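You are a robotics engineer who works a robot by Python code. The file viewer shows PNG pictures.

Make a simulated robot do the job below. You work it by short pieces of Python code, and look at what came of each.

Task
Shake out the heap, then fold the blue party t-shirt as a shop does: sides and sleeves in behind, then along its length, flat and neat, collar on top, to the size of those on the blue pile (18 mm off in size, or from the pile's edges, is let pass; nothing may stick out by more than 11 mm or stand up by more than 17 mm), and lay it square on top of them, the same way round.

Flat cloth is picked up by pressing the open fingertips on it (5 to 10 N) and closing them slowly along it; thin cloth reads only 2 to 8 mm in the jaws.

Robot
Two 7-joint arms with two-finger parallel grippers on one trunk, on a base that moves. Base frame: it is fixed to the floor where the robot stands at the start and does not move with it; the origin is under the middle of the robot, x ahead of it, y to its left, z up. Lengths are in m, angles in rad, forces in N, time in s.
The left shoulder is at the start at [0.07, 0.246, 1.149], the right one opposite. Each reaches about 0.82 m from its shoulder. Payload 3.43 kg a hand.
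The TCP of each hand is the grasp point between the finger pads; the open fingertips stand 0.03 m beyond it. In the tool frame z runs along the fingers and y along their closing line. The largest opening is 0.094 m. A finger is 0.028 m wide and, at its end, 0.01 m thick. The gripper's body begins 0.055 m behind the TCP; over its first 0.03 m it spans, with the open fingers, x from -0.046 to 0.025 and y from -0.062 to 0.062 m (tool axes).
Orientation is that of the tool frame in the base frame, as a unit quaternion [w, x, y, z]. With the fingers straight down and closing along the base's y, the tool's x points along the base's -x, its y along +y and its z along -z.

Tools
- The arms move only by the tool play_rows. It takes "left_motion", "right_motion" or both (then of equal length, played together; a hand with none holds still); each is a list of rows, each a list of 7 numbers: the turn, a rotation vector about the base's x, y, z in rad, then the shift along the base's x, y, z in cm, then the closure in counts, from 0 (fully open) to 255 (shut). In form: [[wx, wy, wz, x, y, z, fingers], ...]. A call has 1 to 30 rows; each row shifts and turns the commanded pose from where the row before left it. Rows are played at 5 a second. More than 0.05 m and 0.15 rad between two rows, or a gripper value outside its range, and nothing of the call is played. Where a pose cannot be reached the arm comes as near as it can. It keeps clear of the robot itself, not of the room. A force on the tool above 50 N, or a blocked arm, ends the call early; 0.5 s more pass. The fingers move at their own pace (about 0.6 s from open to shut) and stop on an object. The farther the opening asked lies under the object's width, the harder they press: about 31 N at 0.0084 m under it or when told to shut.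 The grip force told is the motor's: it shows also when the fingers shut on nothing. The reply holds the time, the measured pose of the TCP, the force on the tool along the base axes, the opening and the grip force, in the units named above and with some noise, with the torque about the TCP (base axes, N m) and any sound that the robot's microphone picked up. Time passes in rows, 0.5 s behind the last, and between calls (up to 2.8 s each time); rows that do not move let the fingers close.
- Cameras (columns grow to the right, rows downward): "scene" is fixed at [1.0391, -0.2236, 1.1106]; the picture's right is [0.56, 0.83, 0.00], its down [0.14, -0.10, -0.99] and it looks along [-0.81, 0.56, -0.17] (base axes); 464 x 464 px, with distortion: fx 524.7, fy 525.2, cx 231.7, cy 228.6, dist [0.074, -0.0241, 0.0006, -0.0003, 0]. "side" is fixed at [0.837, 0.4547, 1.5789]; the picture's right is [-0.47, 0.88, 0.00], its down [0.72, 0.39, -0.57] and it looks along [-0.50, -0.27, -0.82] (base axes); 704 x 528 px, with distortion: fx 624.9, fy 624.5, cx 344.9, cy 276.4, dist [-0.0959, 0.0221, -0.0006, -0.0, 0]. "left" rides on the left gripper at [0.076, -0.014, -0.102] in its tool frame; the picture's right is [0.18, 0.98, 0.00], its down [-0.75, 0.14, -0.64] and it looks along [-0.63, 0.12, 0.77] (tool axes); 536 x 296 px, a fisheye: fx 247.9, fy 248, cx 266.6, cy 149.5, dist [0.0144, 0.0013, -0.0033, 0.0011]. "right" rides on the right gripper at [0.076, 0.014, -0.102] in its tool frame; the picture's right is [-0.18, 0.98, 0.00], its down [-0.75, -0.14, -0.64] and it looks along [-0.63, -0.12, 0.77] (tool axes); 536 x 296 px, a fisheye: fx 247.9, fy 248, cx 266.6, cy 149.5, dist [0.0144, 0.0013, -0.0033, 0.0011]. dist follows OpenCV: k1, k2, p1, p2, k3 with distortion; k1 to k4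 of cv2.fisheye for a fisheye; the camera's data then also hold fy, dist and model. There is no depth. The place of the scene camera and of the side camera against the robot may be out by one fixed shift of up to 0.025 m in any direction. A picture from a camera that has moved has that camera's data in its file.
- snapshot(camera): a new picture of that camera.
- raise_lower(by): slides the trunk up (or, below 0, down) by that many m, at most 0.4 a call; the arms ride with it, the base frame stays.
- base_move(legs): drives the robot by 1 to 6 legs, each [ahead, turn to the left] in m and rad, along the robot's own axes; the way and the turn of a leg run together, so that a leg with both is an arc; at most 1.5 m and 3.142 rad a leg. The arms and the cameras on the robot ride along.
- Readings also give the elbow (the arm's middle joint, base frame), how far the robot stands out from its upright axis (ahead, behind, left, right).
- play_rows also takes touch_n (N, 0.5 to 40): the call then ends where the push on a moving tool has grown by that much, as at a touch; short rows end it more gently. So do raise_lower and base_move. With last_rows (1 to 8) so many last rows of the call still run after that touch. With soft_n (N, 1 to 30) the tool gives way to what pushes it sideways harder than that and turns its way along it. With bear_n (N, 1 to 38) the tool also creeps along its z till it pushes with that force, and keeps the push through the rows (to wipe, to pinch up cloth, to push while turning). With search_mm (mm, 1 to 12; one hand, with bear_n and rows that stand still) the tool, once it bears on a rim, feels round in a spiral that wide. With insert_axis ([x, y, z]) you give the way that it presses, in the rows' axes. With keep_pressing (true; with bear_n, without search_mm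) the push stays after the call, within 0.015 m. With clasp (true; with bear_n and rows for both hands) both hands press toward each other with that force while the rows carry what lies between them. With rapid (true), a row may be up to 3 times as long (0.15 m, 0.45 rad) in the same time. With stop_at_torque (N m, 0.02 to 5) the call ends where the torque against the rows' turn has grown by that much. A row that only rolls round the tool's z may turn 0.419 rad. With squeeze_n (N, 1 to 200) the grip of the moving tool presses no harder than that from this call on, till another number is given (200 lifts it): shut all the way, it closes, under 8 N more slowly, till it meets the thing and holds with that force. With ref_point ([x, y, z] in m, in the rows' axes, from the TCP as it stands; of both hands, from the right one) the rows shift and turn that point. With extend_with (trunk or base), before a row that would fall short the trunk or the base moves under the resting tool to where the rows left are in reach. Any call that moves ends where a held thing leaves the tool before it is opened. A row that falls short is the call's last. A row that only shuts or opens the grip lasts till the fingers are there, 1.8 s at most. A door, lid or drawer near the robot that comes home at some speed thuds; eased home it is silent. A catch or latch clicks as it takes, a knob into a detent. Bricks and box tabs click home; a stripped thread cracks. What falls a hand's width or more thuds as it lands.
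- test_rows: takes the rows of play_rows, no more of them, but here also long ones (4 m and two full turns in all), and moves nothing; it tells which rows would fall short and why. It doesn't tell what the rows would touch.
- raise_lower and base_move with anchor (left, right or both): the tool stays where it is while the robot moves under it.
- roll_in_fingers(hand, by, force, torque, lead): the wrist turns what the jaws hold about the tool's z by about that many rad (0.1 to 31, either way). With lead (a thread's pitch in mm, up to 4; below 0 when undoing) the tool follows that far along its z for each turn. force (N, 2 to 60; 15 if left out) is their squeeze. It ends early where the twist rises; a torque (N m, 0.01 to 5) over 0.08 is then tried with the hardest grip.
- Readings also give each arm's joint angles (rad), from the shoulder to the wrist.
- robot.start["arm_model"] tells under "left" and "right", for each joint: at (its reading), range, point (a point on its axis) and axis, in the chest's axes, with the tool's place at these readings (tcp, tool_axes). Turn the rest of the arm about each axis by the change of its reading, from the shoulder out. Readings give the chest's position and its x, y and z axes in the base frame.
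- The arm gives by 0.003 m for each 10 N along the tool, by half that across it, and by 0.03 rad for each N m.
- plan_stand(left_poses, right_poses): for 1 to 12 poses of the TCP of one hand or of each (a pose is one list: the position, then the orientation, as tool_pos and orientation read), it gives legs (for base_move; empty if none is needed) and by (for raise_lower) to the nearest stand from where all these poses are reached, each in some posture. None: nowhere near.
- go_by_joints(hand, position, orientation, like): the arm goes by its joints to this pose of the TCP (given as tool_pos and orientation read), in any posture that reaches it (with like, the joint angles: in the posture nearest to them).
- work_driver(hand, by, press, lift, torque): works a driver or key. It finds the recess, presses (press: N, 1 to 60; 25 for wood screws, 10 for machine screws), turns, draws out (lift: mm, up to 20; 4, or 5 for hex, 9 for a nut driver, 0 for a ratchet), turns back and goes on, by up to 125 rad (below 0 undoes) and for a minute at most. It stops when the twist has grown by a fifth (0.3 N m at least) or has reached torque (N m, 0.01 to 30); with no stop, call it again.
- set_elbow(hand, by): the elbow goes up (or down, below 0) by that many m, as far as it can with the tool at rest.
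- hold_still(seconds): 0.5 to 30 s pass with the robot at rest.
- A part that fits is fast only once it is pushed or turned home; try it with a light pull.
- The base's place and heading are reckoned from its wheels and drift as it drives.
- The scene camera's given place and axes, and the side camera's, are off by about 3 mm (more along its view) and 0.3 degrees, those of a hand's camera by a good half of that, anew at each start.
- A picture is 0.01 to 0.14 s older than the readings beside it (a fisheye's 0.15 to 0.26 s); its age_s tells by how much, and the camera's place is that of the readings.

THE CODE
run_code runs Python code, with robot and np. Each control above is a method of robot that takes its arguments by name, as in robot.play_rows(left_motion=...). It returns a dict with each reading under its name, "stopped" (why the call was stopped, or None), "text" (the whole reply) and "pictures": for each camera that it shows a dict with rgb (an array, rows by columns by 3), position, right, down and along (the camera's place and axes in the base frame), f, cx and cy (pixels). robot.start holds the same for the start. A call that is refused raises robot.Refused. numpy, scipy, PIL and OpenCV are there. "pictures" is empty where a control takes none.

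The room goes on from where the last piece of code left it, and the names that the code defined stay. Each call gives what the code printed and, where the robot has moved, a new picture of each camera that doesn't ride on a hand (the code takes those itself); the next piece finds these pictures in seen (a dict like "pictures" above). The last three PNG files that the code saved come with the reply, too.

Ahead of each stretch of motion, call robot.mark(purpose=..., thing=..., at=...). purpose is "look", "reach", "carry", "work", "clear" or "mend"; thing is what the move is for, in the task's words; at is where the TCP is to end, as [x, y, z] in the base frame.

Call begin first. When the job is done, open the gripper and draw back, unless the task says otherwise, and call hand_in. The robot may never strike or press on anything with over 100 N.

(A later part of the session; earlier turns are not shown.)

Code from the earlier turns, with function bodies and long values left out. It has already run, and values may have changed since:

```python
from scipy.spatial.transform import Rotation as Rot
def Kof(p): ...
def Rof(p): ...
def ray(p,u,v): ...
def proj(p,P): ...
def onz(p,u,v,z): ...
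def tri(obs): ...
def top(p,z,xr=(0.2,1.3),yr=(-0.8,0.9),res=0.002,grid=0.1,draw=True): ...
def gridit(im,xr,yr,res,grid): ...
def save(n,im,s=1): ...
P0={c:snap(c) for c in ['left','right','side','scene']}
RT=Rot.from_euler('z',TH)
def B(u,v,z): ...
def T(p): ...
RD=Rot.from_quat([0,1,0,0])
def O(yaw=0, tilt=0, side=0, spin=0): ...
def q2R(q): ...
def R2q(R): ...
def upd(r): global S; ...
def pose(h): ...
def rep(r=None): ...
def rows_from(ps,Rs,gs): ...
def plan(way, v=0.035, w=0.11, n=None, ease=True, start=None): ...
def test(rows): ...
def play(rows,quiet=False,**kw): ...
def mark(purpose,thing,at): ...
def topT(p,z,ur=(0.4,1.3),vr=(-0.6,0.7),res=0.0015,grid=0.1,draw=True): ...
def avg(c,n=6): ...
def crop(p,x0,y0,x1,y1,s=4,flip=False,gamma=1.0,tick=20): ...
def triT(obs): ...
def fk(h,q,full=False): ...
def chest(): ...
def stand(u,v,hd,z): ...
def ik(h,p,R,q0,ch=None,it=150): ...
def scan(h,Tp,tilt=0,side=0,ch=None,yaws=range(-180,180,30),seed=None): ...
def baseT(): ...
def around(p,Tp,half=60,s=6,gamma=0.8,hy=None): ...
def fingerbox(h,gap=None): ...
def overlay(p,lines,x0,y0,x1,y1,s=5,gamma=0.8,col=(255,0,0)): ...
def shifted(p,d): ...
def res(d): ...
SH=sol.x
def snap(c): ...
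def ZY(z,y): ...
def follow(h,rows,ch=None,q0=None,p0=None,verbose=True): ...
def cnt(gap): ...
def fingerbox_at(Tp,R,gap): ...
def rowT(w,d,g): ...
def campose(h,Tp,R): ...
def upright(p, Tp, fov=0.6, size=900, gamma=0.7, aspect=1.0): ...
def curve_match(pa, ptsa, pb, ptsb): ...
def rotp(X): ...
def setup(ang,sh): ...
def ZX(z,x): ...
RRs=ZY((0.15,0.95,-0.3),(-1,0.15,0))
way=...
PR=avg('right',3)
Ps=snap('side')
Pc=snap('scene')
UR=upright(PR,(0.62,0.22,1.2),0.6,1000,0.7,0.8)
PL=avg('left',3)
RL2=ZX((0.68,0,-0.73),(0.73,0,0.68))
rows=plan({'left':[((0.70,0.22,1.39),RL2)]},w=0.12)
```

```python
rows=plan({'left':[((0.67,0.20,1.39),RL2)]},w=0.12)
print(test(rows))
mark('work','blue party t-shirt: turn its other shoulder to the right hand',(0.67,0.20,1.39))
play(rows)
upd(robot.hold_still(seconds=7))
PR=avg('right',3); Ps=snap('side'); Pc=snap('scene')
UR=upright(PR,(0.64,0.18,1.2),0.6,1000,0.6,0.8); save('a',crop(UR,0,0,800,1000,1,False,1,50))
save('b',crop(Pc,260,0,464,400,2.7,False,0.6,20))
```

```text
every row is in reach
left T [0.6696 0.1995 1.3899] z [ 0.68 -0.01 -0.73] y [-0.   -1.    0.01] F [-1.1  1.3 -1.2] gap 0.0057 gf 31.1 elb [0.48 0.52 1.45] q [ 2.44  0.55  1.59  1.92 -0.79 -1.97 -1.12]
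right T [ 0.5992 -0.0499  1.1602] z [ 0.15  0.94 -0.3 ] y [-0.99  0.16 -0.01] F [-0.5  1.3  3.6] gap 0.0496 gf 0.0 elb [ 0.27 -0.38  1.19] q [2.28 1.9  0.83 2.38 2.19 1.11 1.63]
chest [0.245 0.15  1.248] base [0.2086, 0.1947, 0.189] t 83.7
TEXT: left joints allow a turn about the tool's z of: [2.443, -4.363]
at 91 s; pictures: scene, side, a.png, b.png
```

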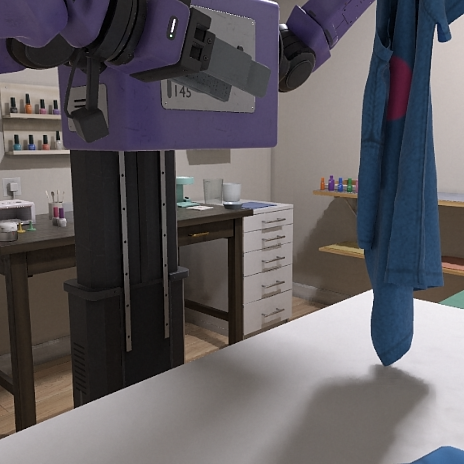

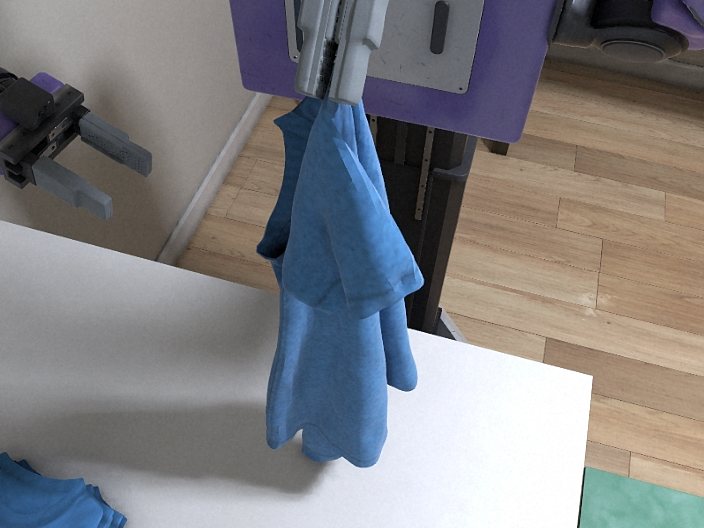

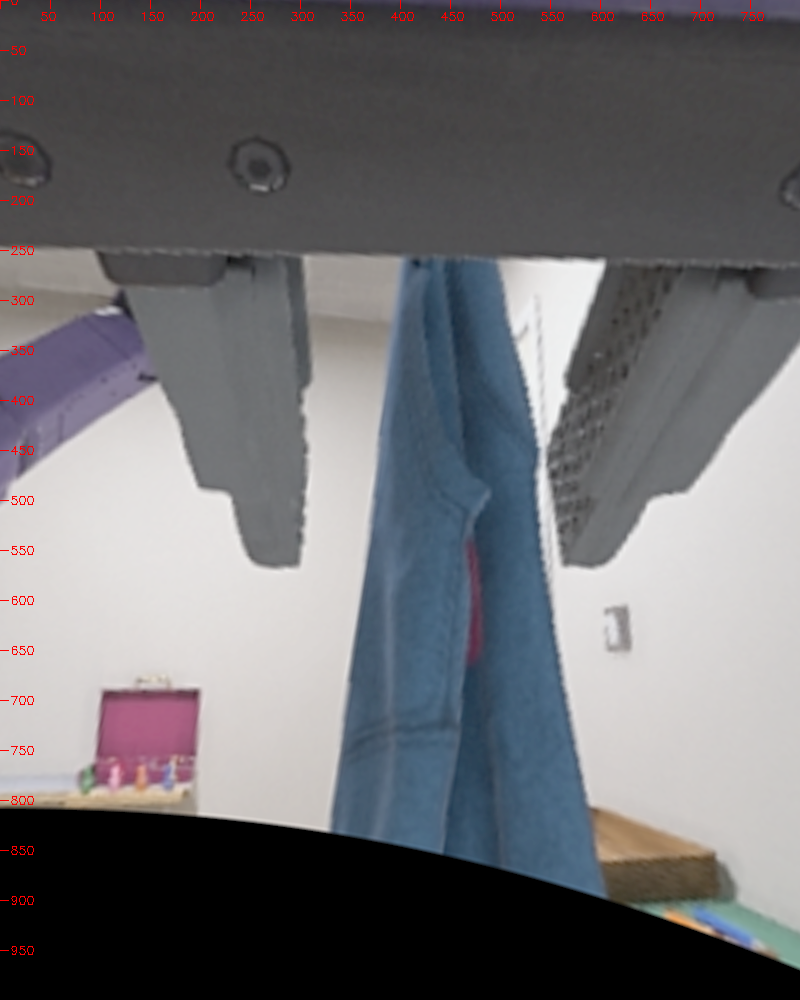

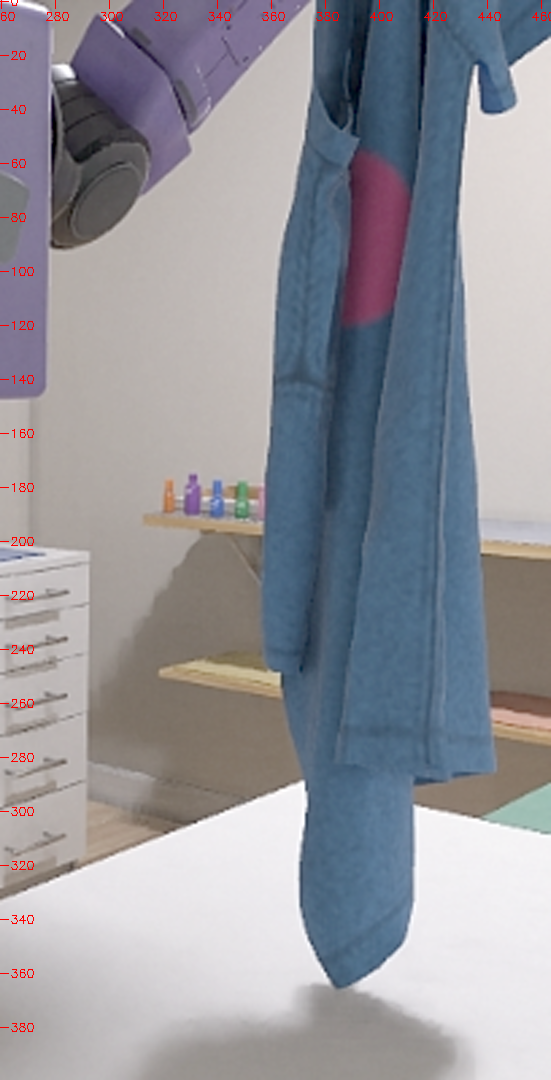

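```python
save('a',crop(Pc,340,20,420,180,7,False,0.5,10)); save('b',crop(UR,300,440,560,860,2.6,False,0.8,20))
print('collar tip',triT([(UR,488,492),(Pc,391,54),(Ps,257,250)]))
print('collar tip',triT([(UR,488,492),(Pc,391,54)]))
print('shoulder pt',triT([(UR,458,730),(Pc,381,143)]))
print('seam in',triT([(UR,392,735),(Pc,362,139)]))
print('sleeve tip',triT([(Pc,371,248),(Ps,281,375)]))
```

```text
collar tip (array([0.6701, 0.1351, 1.1935]), [0.0014, 0.008, 0.007])
collar tip (array([0.6725, 0.1406, 1.1922]), [0.004, 0.004])
shoulder pt (array([0.6602, 0.1539, 1.0912]), [0.0012, 0.0012])
seam in (array([0.6319, 0.1576, 1.0926]), [0.0022, 0.0022])
sleeve tip (array([0.662 , 0.1297, 0.9684]), [0.005, 0.005])
at 91 s; pictures: a.png, b.png
```

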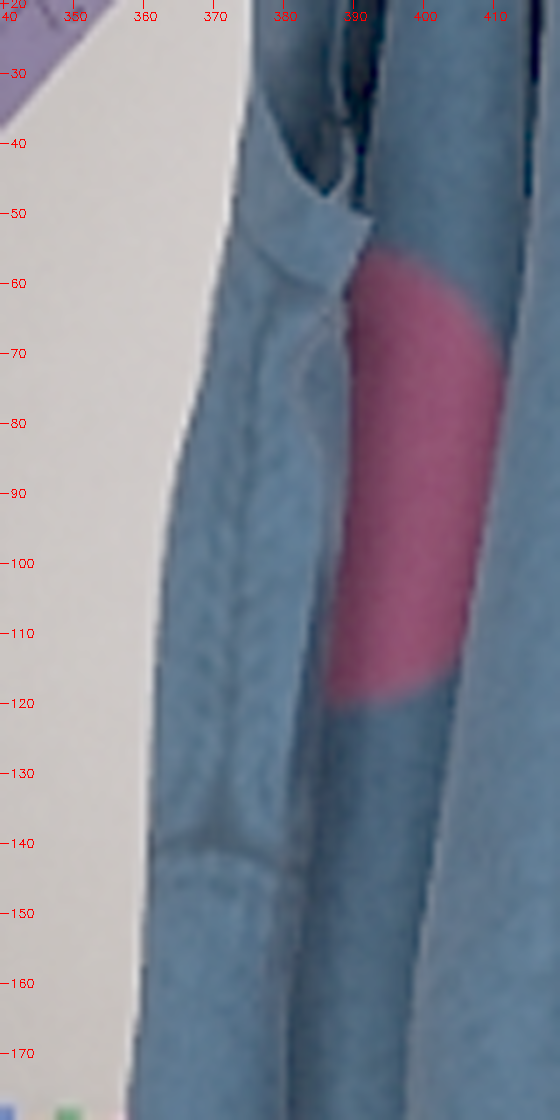

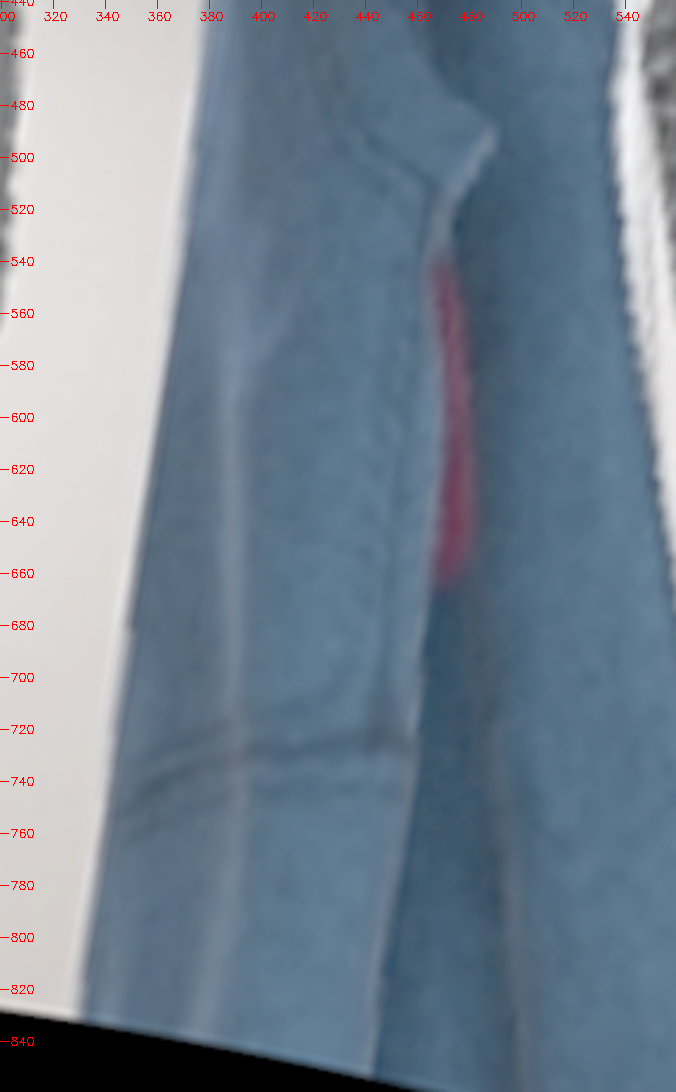

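```python
s1,e1=triT([(UR,445,727),(Pc,371,141)]); s2,e2=triT([(UR,455,560),(Pc,375,75)]); print(s1,e1,s2,e2)
e_=(s2-s1)/np.linalg.norm(s2-s1); d_=np.array([-0.55,0.83,0.0]); d_-=e_*(d_@e_); d_/=np.linalg.norm(d_); print(e_,d_)
RR2=ZX(d_,-e_); sp=s1+0.004*e_
rows=plan({'right':[(sp-0.09*d_,RR2,cnt(0.042))]},w=0.12)
print(len(rows['right']),test(rows)); follow('right',rows['right'])
mark('reach','other shoulder of the blue party t-shirt',sp)
play(rows)
PR=avg('right',3); Ps=snap('side'); Pc=snap('scene')
ln=[[B(*s1),B(*s2)]]+fingerbox_at(sp,RR2,0.042)
save('a',overlay(PR,ln,130,0,400,200,4.5,0.6))
```

```text
[0.6519 0.145  1.0934] [0.0009, 0.0009] [0.6559 0.1393 1.1658] [0.0012, 0.0012]
[ 0.05499483 -0.07836764  0.99540649] [-0.54964007  0.82990147  0.0957044 ]
9 every row is in reach
right err 0.0001 q [1.5  0.67 1.16 1.36 2.73 1.84 0.52] elbow [ 0.56 -0.26  1.22]
left T [0.6694 0.1994 1.3901] z [ 0.68 -0.01 -0.73] y [-0.   -1.    0.01] F [-0.8  0.6 -1.1] gap 0.0057 gf 31.0 elb [0.49 0.52 1.45] q [ 2.43  0.55  1.61  1.92 -0.8  -1.99 -1.1 ]
right T [0.7012 0.0697 1.0888] z [-0.55  0.83  0.09] y [-0.83 -0.55  0.  ] F [0.5 1.8 3.1] gap 0.0436 gf 0.1 elb [ 0.55 -0.26  1.21] q [1.44 0.69 1.25 1.36 2.67 1.83 0.57]
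chest [0.245 0.15  1.249] base [0.2086, 0.1946, 0.189] t 93.2
TEXT: right joints allow a turn about the tool's z of: [2.443, -3.84]
at 94 s; pictures: scene, side, a.png
```

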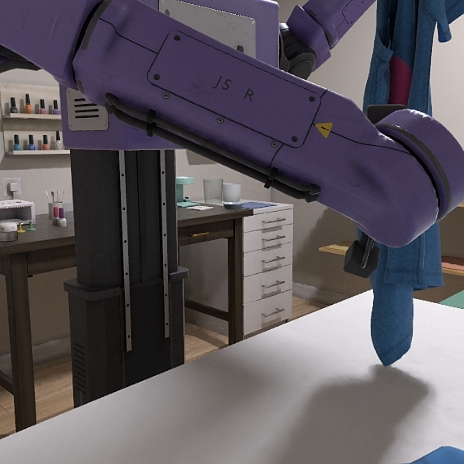

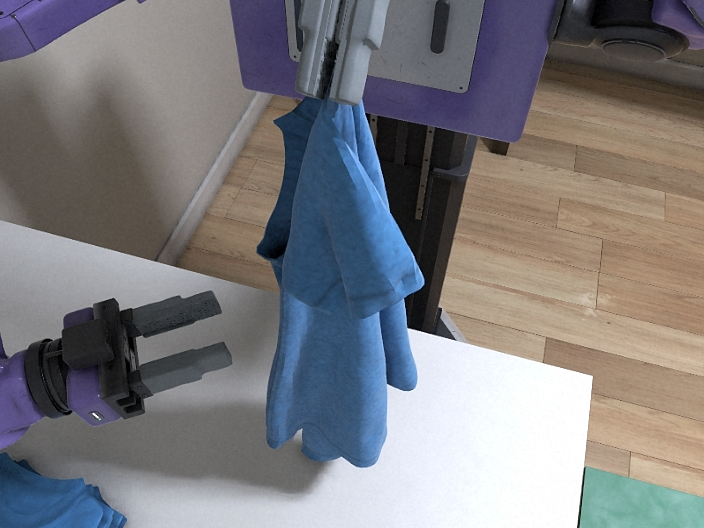

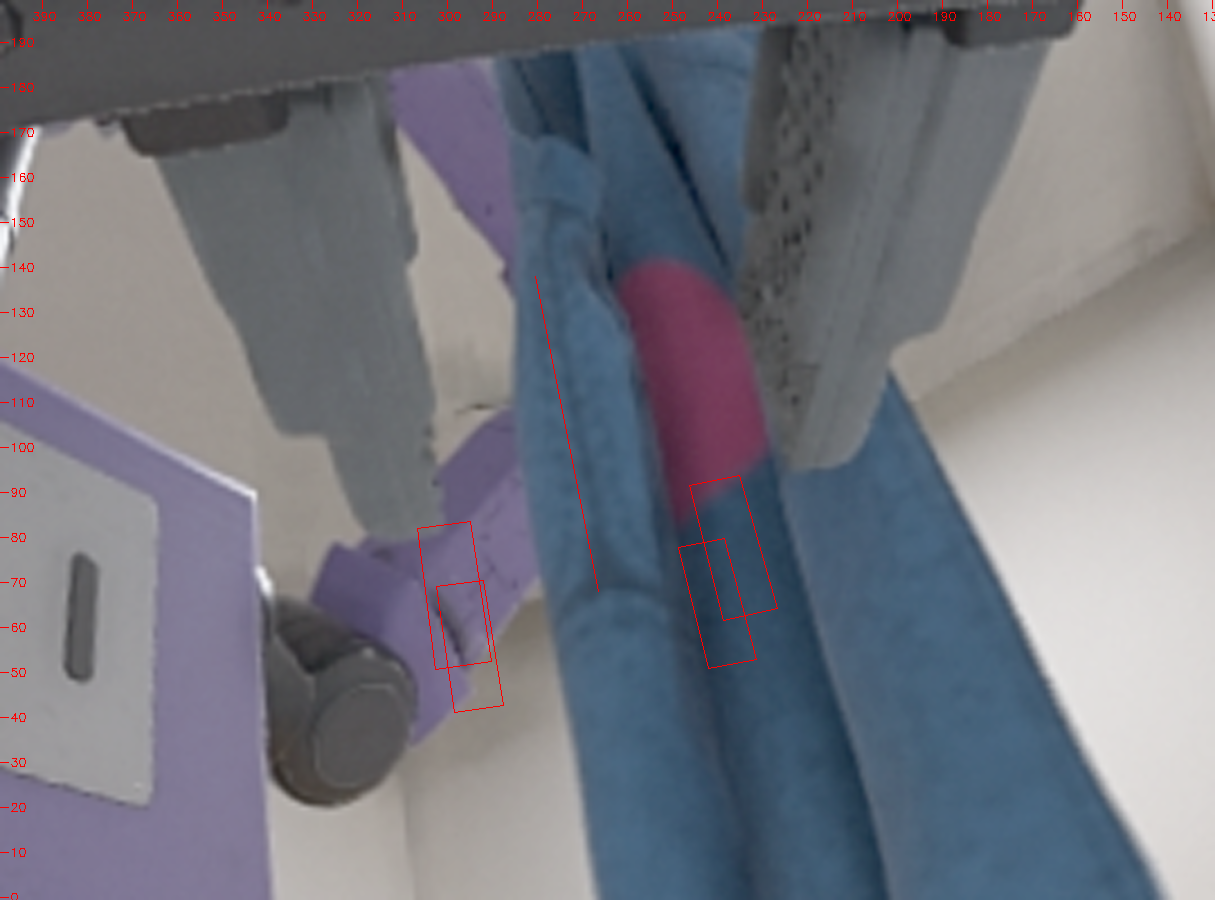

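```python
yv=RT.inv().apply(RR2.apply([0,1,0])); g=sp-0.003*yv-0.001*d_
rows=plan({'right':[(g-0.045*d_,RR2,cnt(0.04)),(g,RR2,cnt(0.04))]},v=0.025)
rows['right']+= [[0,0,0,0,0,0,200],[0,0,0,0,0,0,255],[0,0,0,0,0,0,255]]
play(rows)
PR=avg('right',3); save('a',crop(PR,130,0,400,200,4,True,0.6))
```

```text
left T [0.6701 0.1997 1.3903] z [ 0.68 -0.01 -0.73] y [-0.   -1.    0.01] F [-1.2  0.5 -1.4] gap 0.0057 gf 30.3 elb [0.49 0.52 1.45] q [ 2.43  0.55  1.61  1.92 -0.8  -1.99 -1.11]
right T [0.6558 0.1459 1.0976] z [-0.55  0.83  0.09] y [-0.83 -0.55  0.01] F [1.1 1.8 2.9] gap 0.003 gf 5.6 elb [ 0.54 -0.25  1.16] q [1.2  0.67 1.58 1.57 2.59 1.5  0.88]
chest [0.245 0.151 1.249] base [0.2086, 0.1947, 0.189] t 108.4
TEXT: right joints allow a turn about the tool's z of: [2.269, -4.189]
at 108 s; pictures: scene, side, a.png
```

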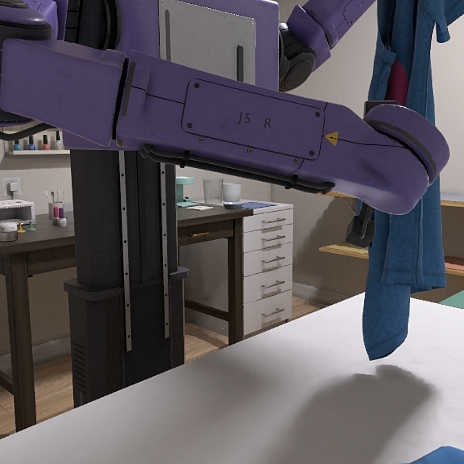

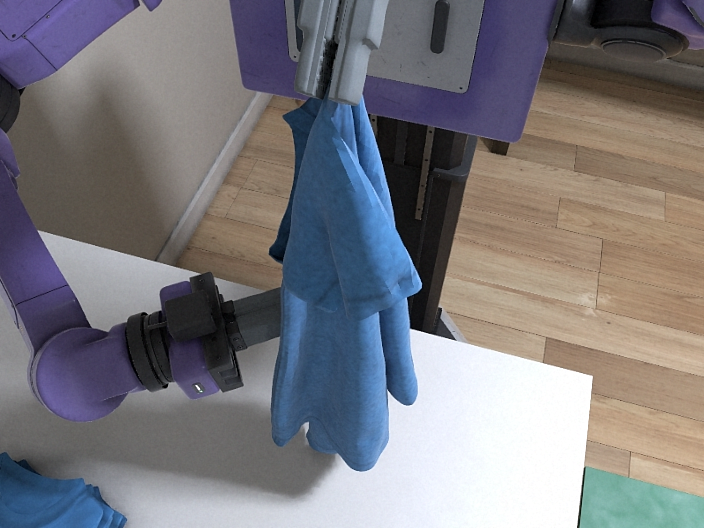

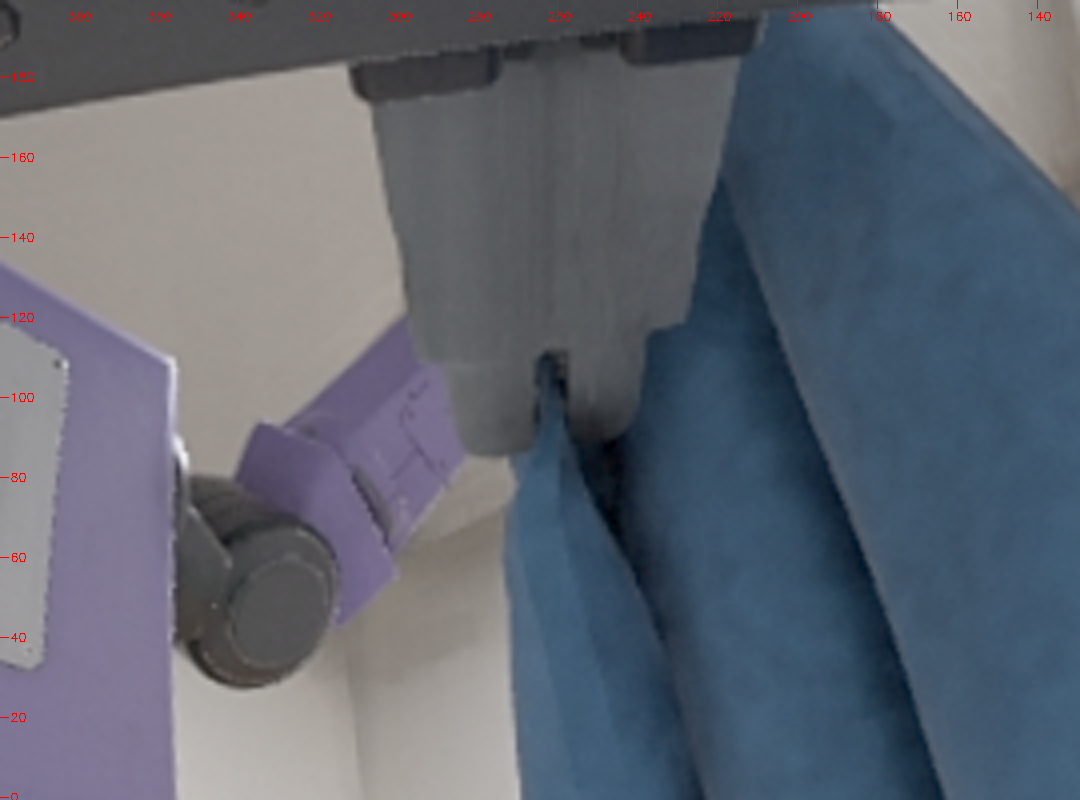

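```python
def OS(h,fwd,inw=17):
    # shoulder hold: fingers down, leaning in by inw and forward by fwd; camera outward
    s=1 if h=='left' else -1
    return RT*Rot.from_euler('y',-fwd,degrees=True)*Rot.from_euler('x',-s*inw,degrees=True)*Rot.from_euler('z',-90*s,degrees=True)*RD
vc=0.20; hw=0.146
way={'left':[((0.62,vc+hw,1.33),OS('left',20))],'right':[((0.62,vc-hw,1.33),OS('right',20))]}
rows=plan(way,w=0.11,v=0.03)
print(len(rows['right']),test(rows)); follow('left',rows['left']); follow('right',rows['right'])
```

```text
17 every row is in reach
left err 0.0003 q [ 2.65  1.2   1.28  2.16 -0.4  -1.82 -0.02] elbow [0.39 0.66 1.36]
right err 0.0000 q [2.52 0.89 1.42 2.1  1.67 1.64 2.28] elbow [ 0.44 -0.3   1.41]
at 108 s; pictures: scene, side
```

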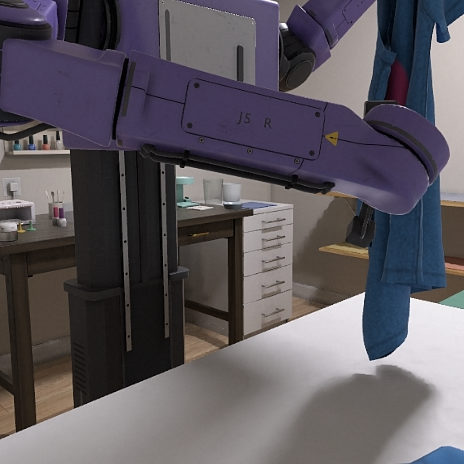

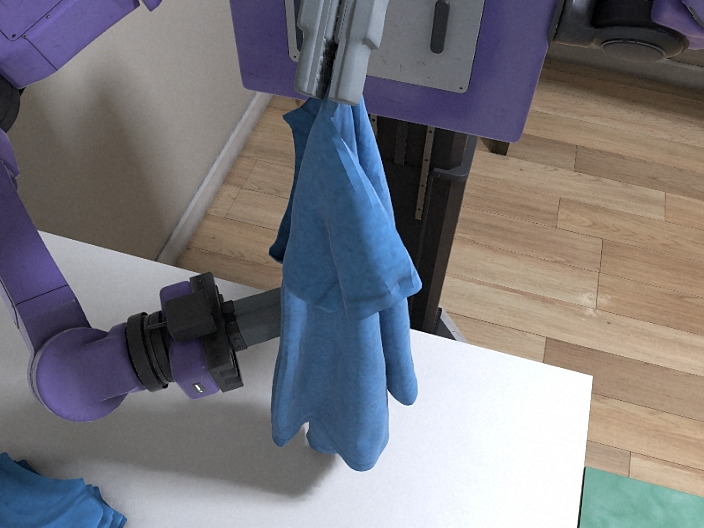

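```python
mark('work','shake out the blue party t-shirt',(0.62,vc,1.33))
play(rows)
Ps=snap('side'); Pc=snap('scene')
save('b',crop(Pc,200,0,464,400,2.7,False,0.6,20))
```

```text
left T [0.6202 0.3455 1.3296] z [ 0.32 -0.29 -0.9 ] y [ 0.94 -0.01  0.33] F [-0.5 -0.6 -1.1] gap 0.0057 gf 31.3 elb [0.39 0.65 1.36] q [ 2.68  1.19  1.24  2.15 -0.39 -1.82 -0.04]
right T [0.6196 0.054  1.3297] z [ 0.32  0.29 -0.9 ] y [-0.94 -0.01 -0.34] F [-0.3 -0.   0.4] gap 0.003 gf 5.5 elb [ 0.44 -0.3   1.41] q [2.52 0.88 1.41 2.1  1.68 1.64 2.27]
chest [0.245 0.15  1.248] base [0.2086, 0.1947, 0.189] t 112.5
TEXT: left joints allow a turn about the tool's z of: [3.142, -3.142] | right joints allow a turn about the tool's z of: [0.698, -5.236]
at 113 s; pictures: scene, side, b.png
```

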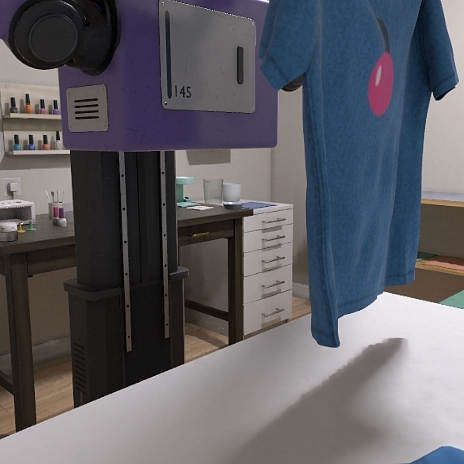

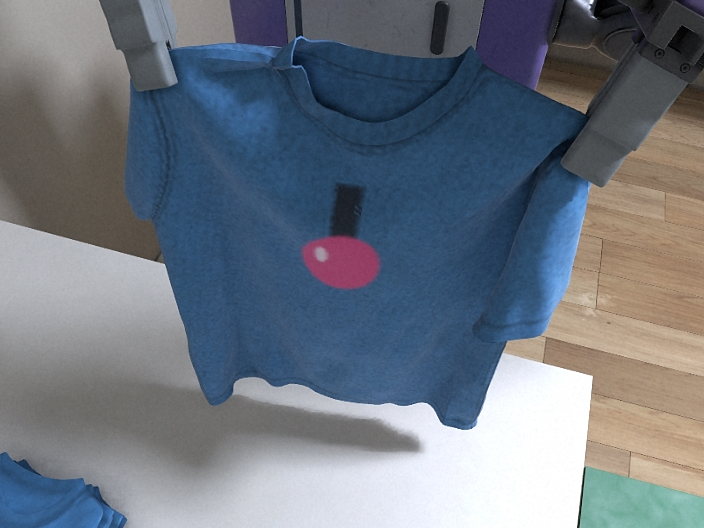

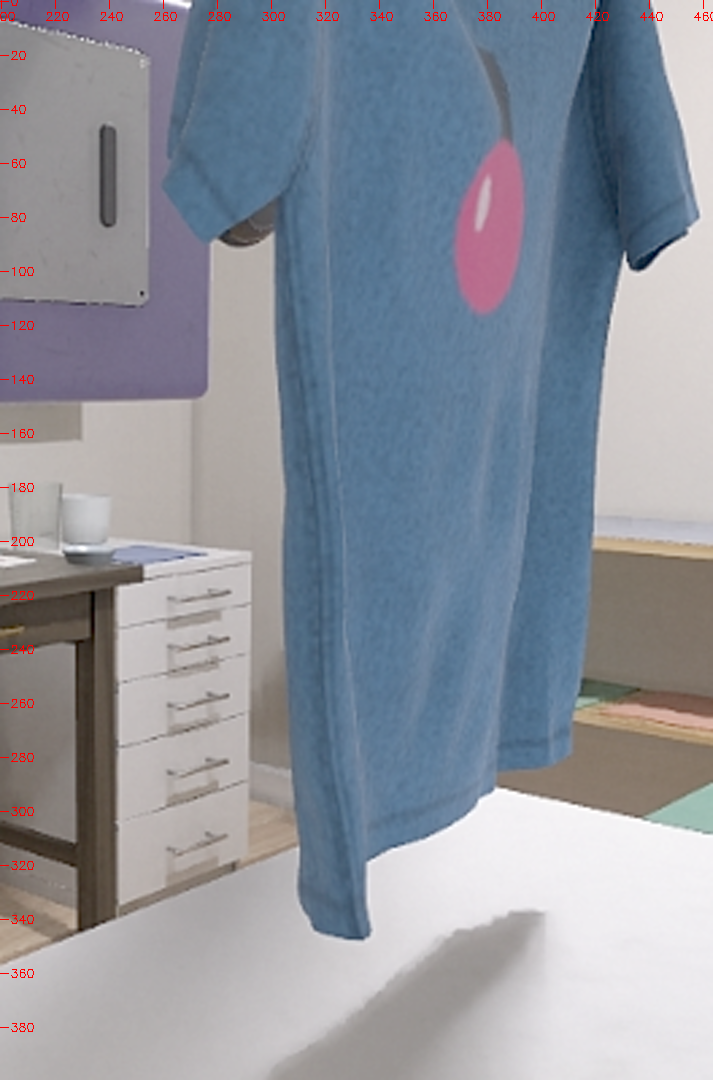

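```python
r=upd(robot.play_rows(right_motion=[[0,0,0,0,0,0,255]]*3,squeeze_n=200)); rep(r)
Ps=snap('side'); Pc=snap('scene'); PL=snap('left'); PR=snap('right')
save('a',crop(Pc,240,0,464,130,5,False,0.55,10)); save('b',crop(Ps,100,20,640,450,2.2,False,0.7,20))
save('c',np.vstack([crop(PL,100,0,436,200,3,True,0.7,50),crop(PR,100,0,436,200,3,True,0.7,50)]))
```

```text
left T [0.62   0.346  1.3296] z [ 0.32 -0.29 -0.9 ] y [ 0.94 -0.01  0.34] F [-0.4 -0.3 -1.2] gap 0.0057 gf 30.7 elb [0.39 0.65 1.36] q [ 2.68  1.19  1.24  2.15 -0.39 -1.82 -0.04]
right T [0.6196 0.0544 1.3296] z [ 0.32  0.29 -0.9 ] y [-0.94 -0.01 -0.34] F [-0.3 -0.4  0. ] gap 0.003 gf 5.1 elb [ 0.44 -0.3   1.41] q [2.52 0.88 1.41 2.1  1.68 1.64 2.27]
chest [0.245 0.151 1.248] base [0.2086, 0.1947, 0.189] t 115.2
TEXT: right joints allow a turn about the tool's z of: [0.698, -5.236]
at 115 s; pictures: scene, side, a.png, b.png, c.png
```

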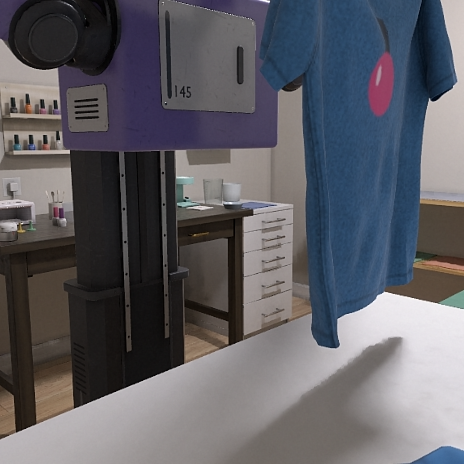

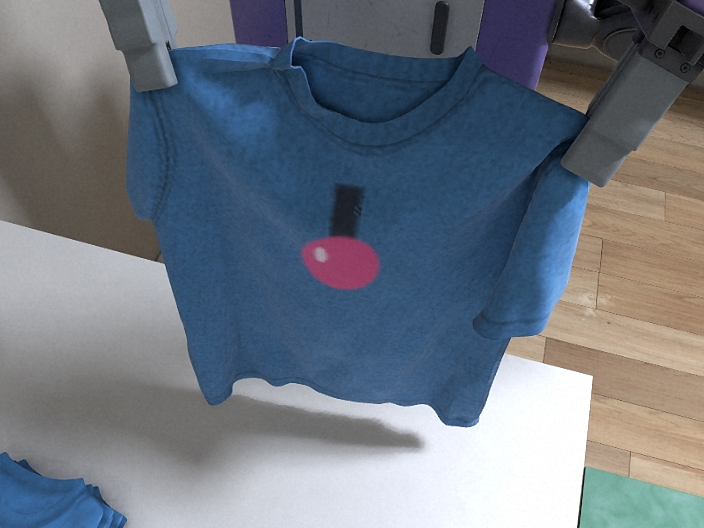

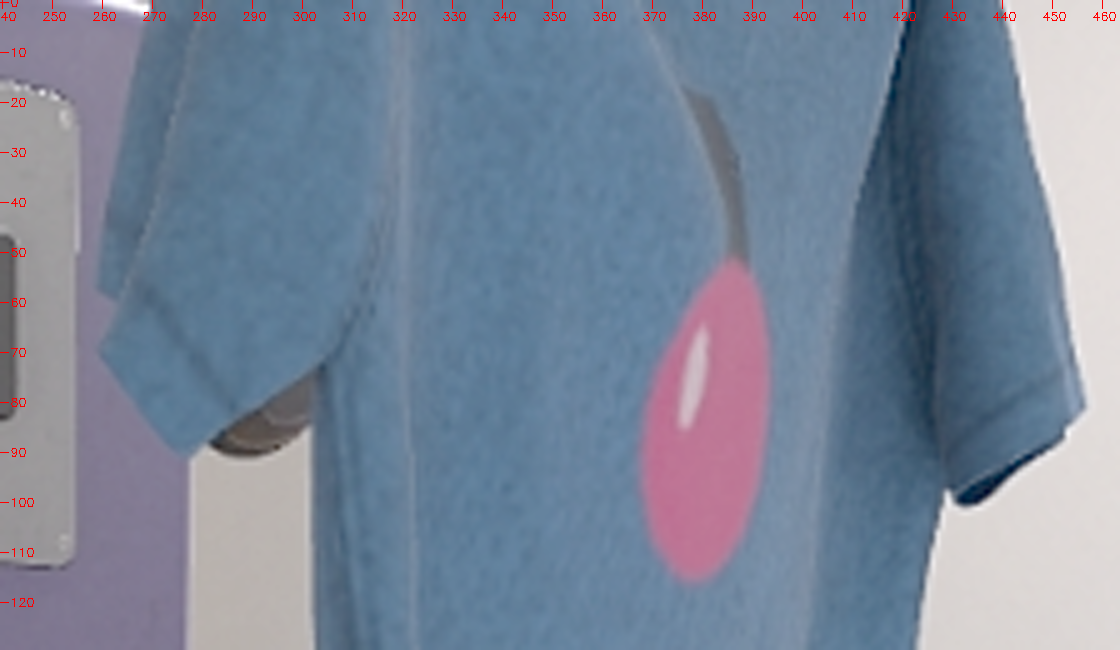

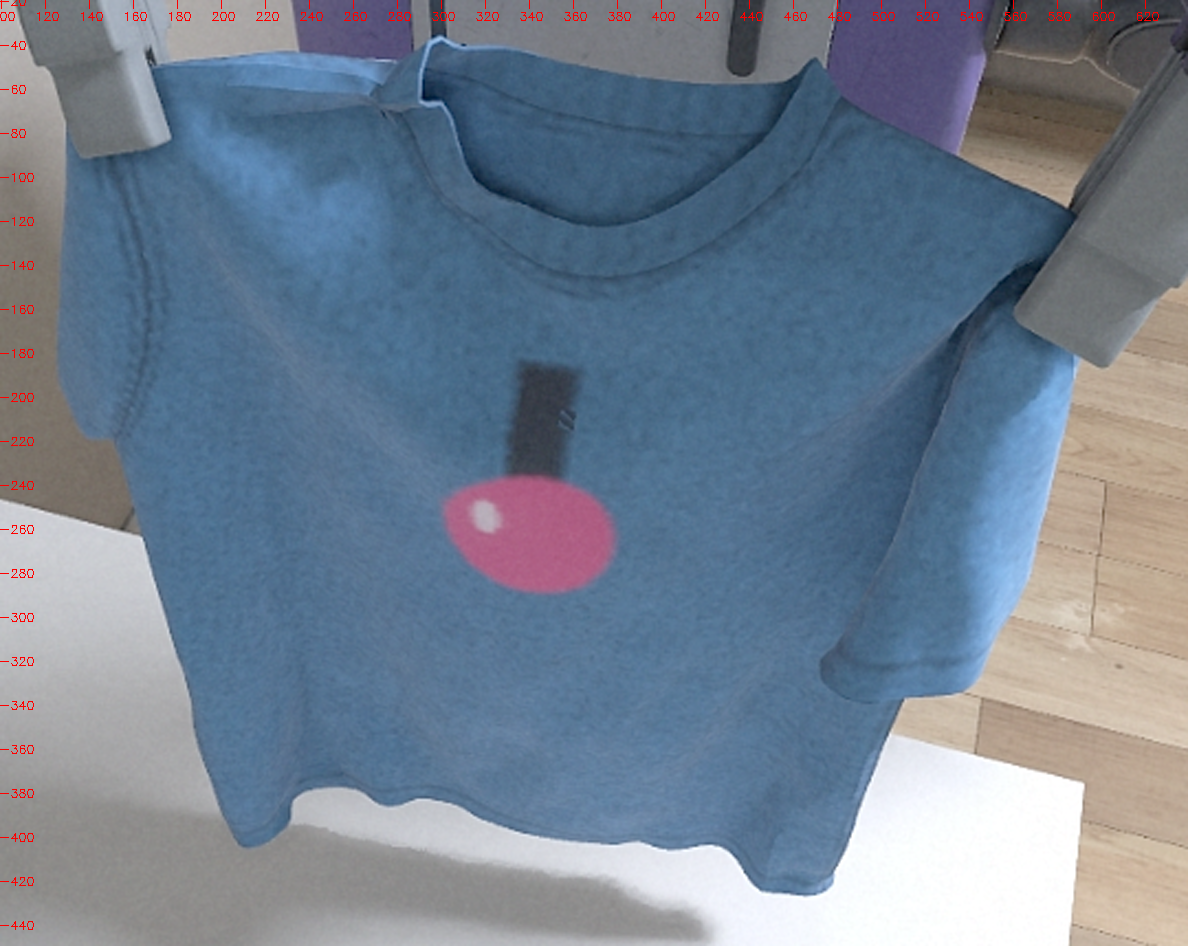

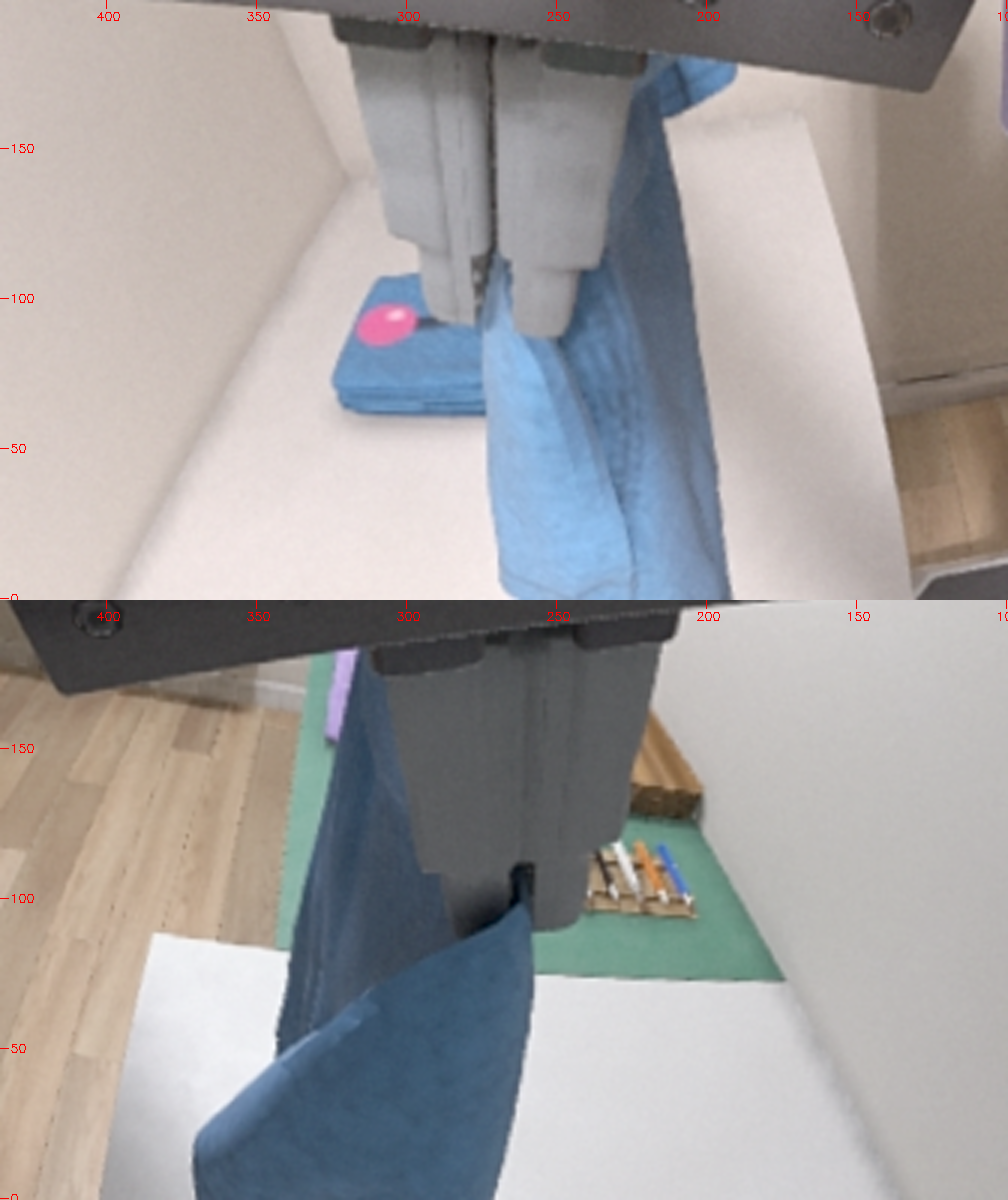

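```python
seq=[(0.02,0,0.04),(0.03,0,0.06),(-0.07,0,-0.10),(0.07,0,0.10),(-0.07,0,-0.10),(0.07,0,0.10),(-0.05,0,-0.08),(0,0,-0.02)]+[(0,0,0)]*8
print(np.sum(seq,0))
rows={h:[rowT((0,0,0),d,255) for d in seq] for h in('left','right')}
print(test(rows))
mark('work','shake out the blue party t-shirt',(0.62,vc,1.33))
play(rows,rapid=True)
```

```text
[0.00000000e+00 0.00000000e+00 3.46944695e-18]
every row is in reach
left T [0.6199 0.346  1.3294] z [ 0.32 -0.29 -0.9 ] y [ 0.94 -0.01  0.34] F [-0.3 -0.4 -0.6] gap 0.0057 gf 31.2 elb [0.39 0.66 1.36] q [ 2.59  1.2   1.34  2.16 -0.4  -1.85 -0.  ]
right T [0.6202 0.0548 1.3296] z [ 0.32  0.29 -0.9 ] y [-0.94 -0.01 -0.34] F [-0.4  0.4  1. ] gap 0.003 gf 4.8 elb [ 0.44 -0.3   1.41] q [2.53 0.88 1.41 2.1  1.68 1.64 2.27]
chest [0.246 0.151 1.248] base [0.2086, 0.1947, 0.189] t 119.0
TEXT: left joints allow a turn about the tool's z of: [3.665, -3.142] | right joints allow a turn about the tool's z of: [0.698, -5.236]
at 119 s; pictures: scene, side
```

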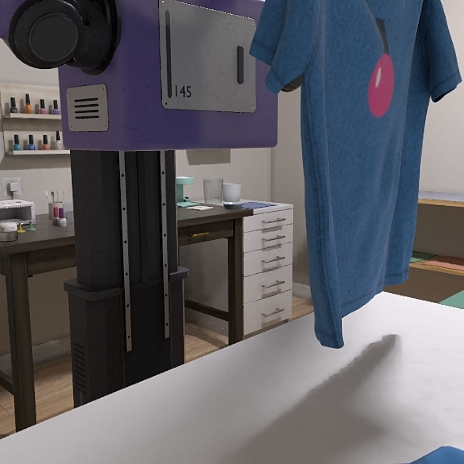

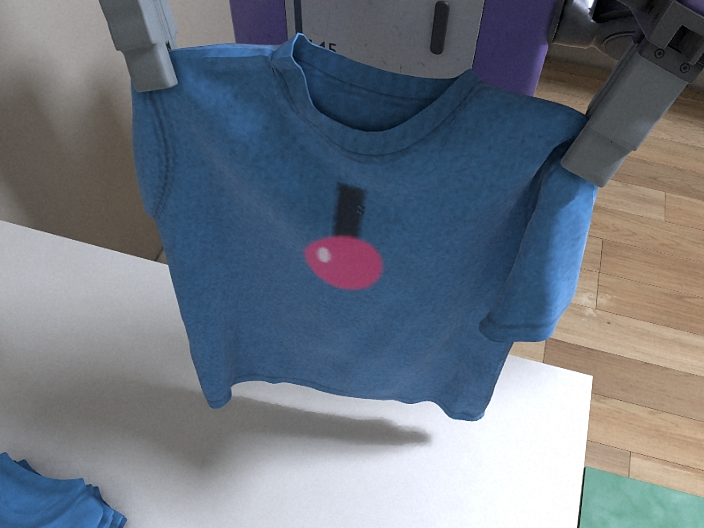

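```python
Ps=snap('side'); Pc=snap('scene')
save('a',crop(Pc,240,0,464,360,3,False,0.55,20)); save('b',crop(Ps,100,20,640,450,2.2,False,0.7,20))
print('hem R',triT([(Pc,340,348),(Ps,220,408)])); print('hem L',triT([(Pc,408,283),(Ps,482,417)]))
a0,b0=shifted(P0['side'],SH),P0['left']
print('white corner',triT([(a0,592,376),(b0,381,32.5)]),'green corner',triT([(a0,585.5,467),(b0,370.5,99)]))
save('c',np.hstack([crop(P0['side'],560,440,620,500,9,False,1,10),crop(P0['left'],340,70,400,130,9,True,1,10)]))
```

```text
hem R (array([0.6783, 0.0486, 0.8689]), [0.0017, 0.0017])
hem L (array([0.6038, 0.3507, 0.8699]), [0.0066, 0.0066])
white corner (array([0.4648, 0.4937, 0.805 ]), [0.0038, 0.0038]) green corner (array([0.5933, 0.4991, 0.8011]), [0.0049, 0.0049])
at 121 s; pictures: a.png, b.png, c.png
```

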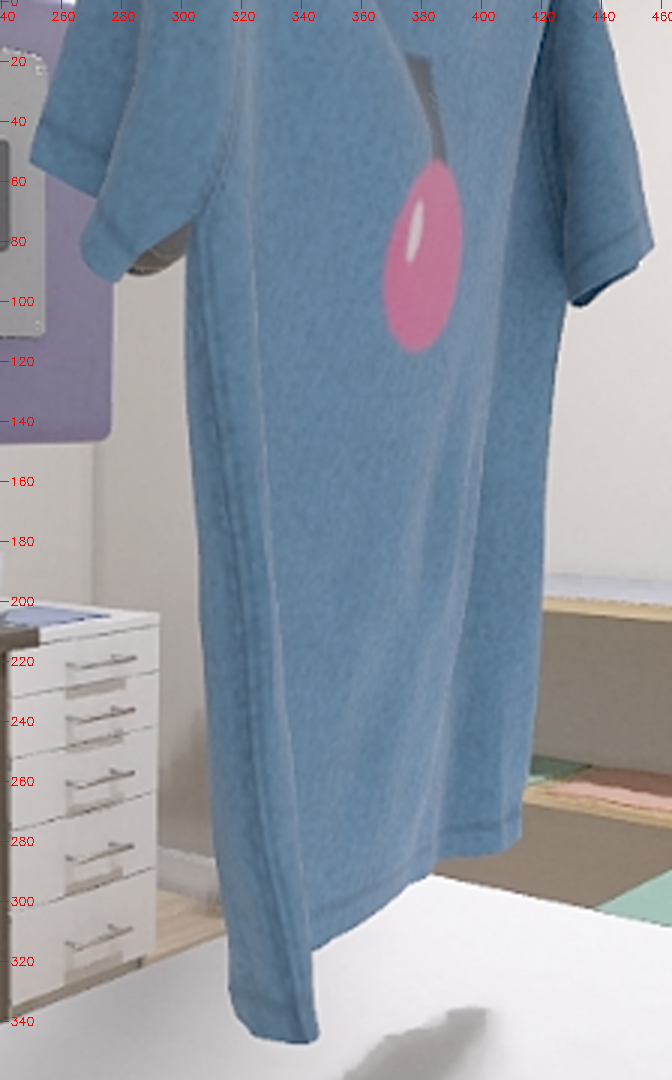

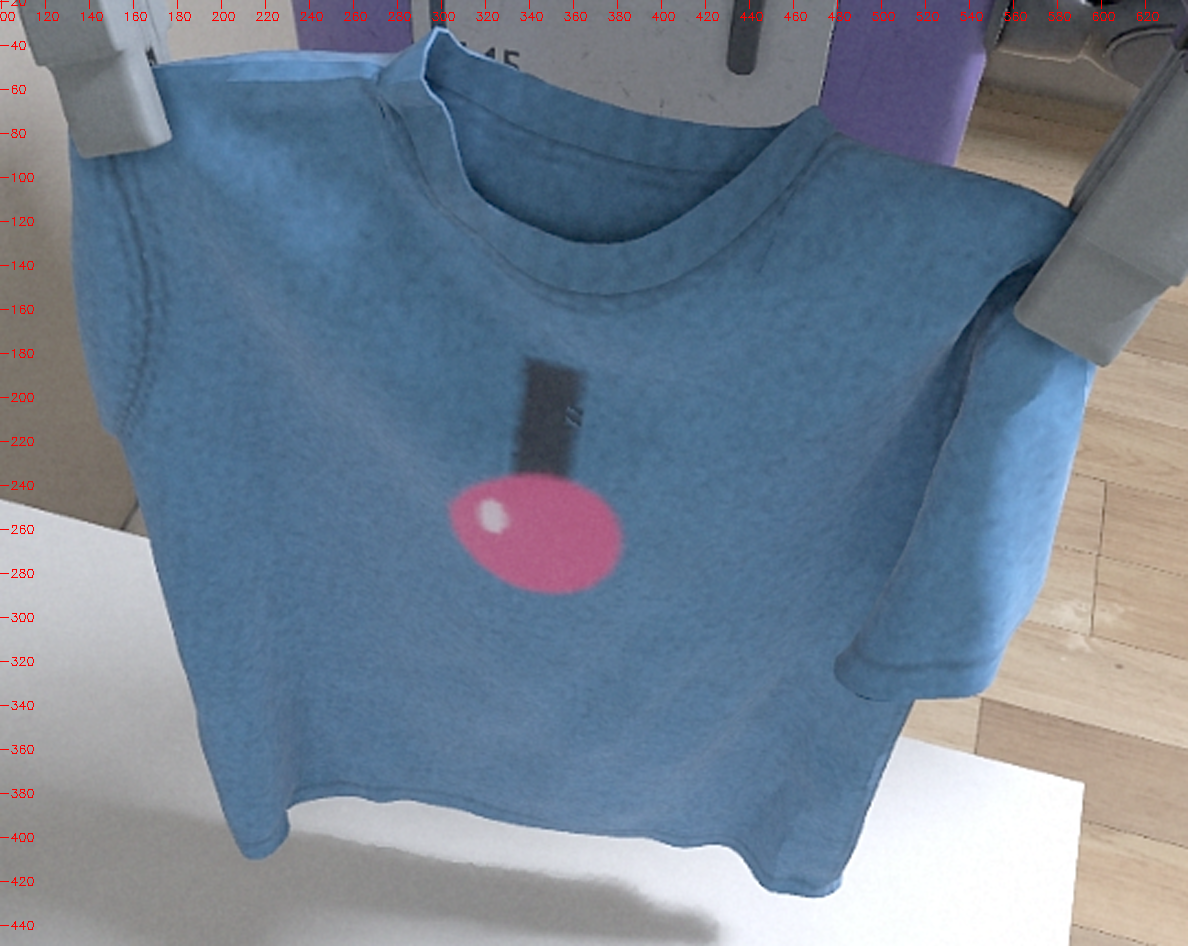

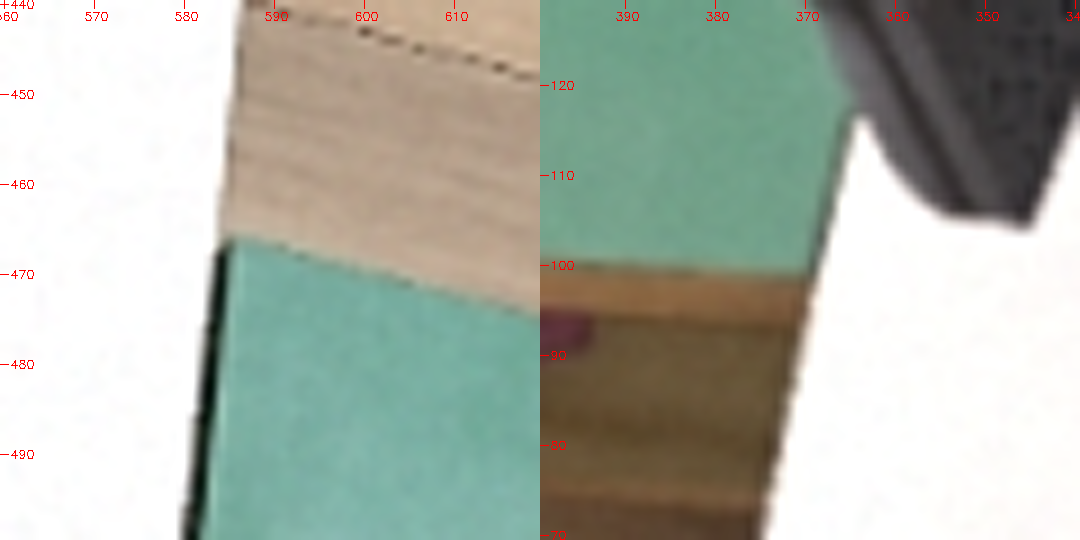

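```python
def drive_to(tu,tv,th=0.0,back=False,bow=0.0):
    u0,v0,a0=baseT(); d=np.hypot(tu-u0,tv-v0); b=np.arctan2(tv-v0,tu-u0)
    if back: b=(b+2*np.pi)%(2*np.pi)-np.pi; d=-d
    L=d*(bow/np.sin(bow)) if bow else d
    return [[0,float(b+bow-a0)],[float(L),float(-2*bow)],[0,float(th-(b-bow))]]
legs=drive_to(0.06,0.27,0,back=True); print(legs)
mark('carry','blue party t-shirt: lay it out face down',(0.44,0.32,1.33))
r=upd(robot.base_move(legs=legs)); rep(r); print(baseT())
vc=0.24; hw=0.149
way={h:[((0.395,0.29+s*hw,1.28),OS(h,15)),((0.385,vc+s*hw,1.10),OS(h,10)),((0.40,vc+s*hw,0.90),OS(h,5))] for h,s in(('left',1),('right',-1))}
rows=plan(way,v=0.035)
print(len(rows['right']),test(rows)); follow('left',rows['left']); follow('right',rows['right'])
```

```text
[[0, -0.5728146084180912], [-0.21850490338725503, -0.0], [0, 0.5808146084180912]]
left T [0.435  0.468  1.3293] z [ 0.33 -0.29 -0.9 ] y [0.94 0.01 0.34] F [-0.4 -0.1 -1.3] gap 0.0057 gf 30.6 elb [0.2  0.77 1.36] q [ 2.6   1.2   1.34  2.16 -0.4  -1.85 -0.  ]
right T [0.4396 0.1767 1.3292] z [ 0.32  0.3  -0.9 ] y [-0.94 -0.02 -0.34] F [ 0.2 -0.   1.2] gap 0.003 gf 5.5 elb [ 0.26 -0.18  1.41] q [2.53 0.88 1.41 2.1  1.68 1.64 2.27]
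chest [0.064 0.267 1.248] base [0.0123, 0.2718, 0.208] t 126.3
(np.float64(0.0652610315770814), np.float64(0.26413543449809074), 0.010999999999999982)
15 left hand would fall short: row 7, 8, 9, 10, 11, 12 (row 7: joint 4 at its end (1 is at the shoulder); short by 0.037 m and 0.017 rad; another posture of the arm reaches the last pose; with extend_with the robot looks for a place from which the rows are in reach)
right hand would fall short: row 6, 7, 8, 9, 10, 11, 12, 13, 14 (row 6: joint 4 at its end (1 is at the shoulder); short by 0.02 m and 0.0 rad; another posture of the arm reaches the last pose; with extend_with the robot looks for a place from which the rows are in reach)
left err 0.0224 q [ 1.44  0.99  1.11  2.3  -1.79 -1.05  0.12] elbow [0.31 0.74 1.21]
right err 0.0351 q [2.12 0.8  0.34 2.34 1.01 0.51 2.97] elbow [ 0.33 -0.18  1.33]
at 126 s; pictures: scene, side
```

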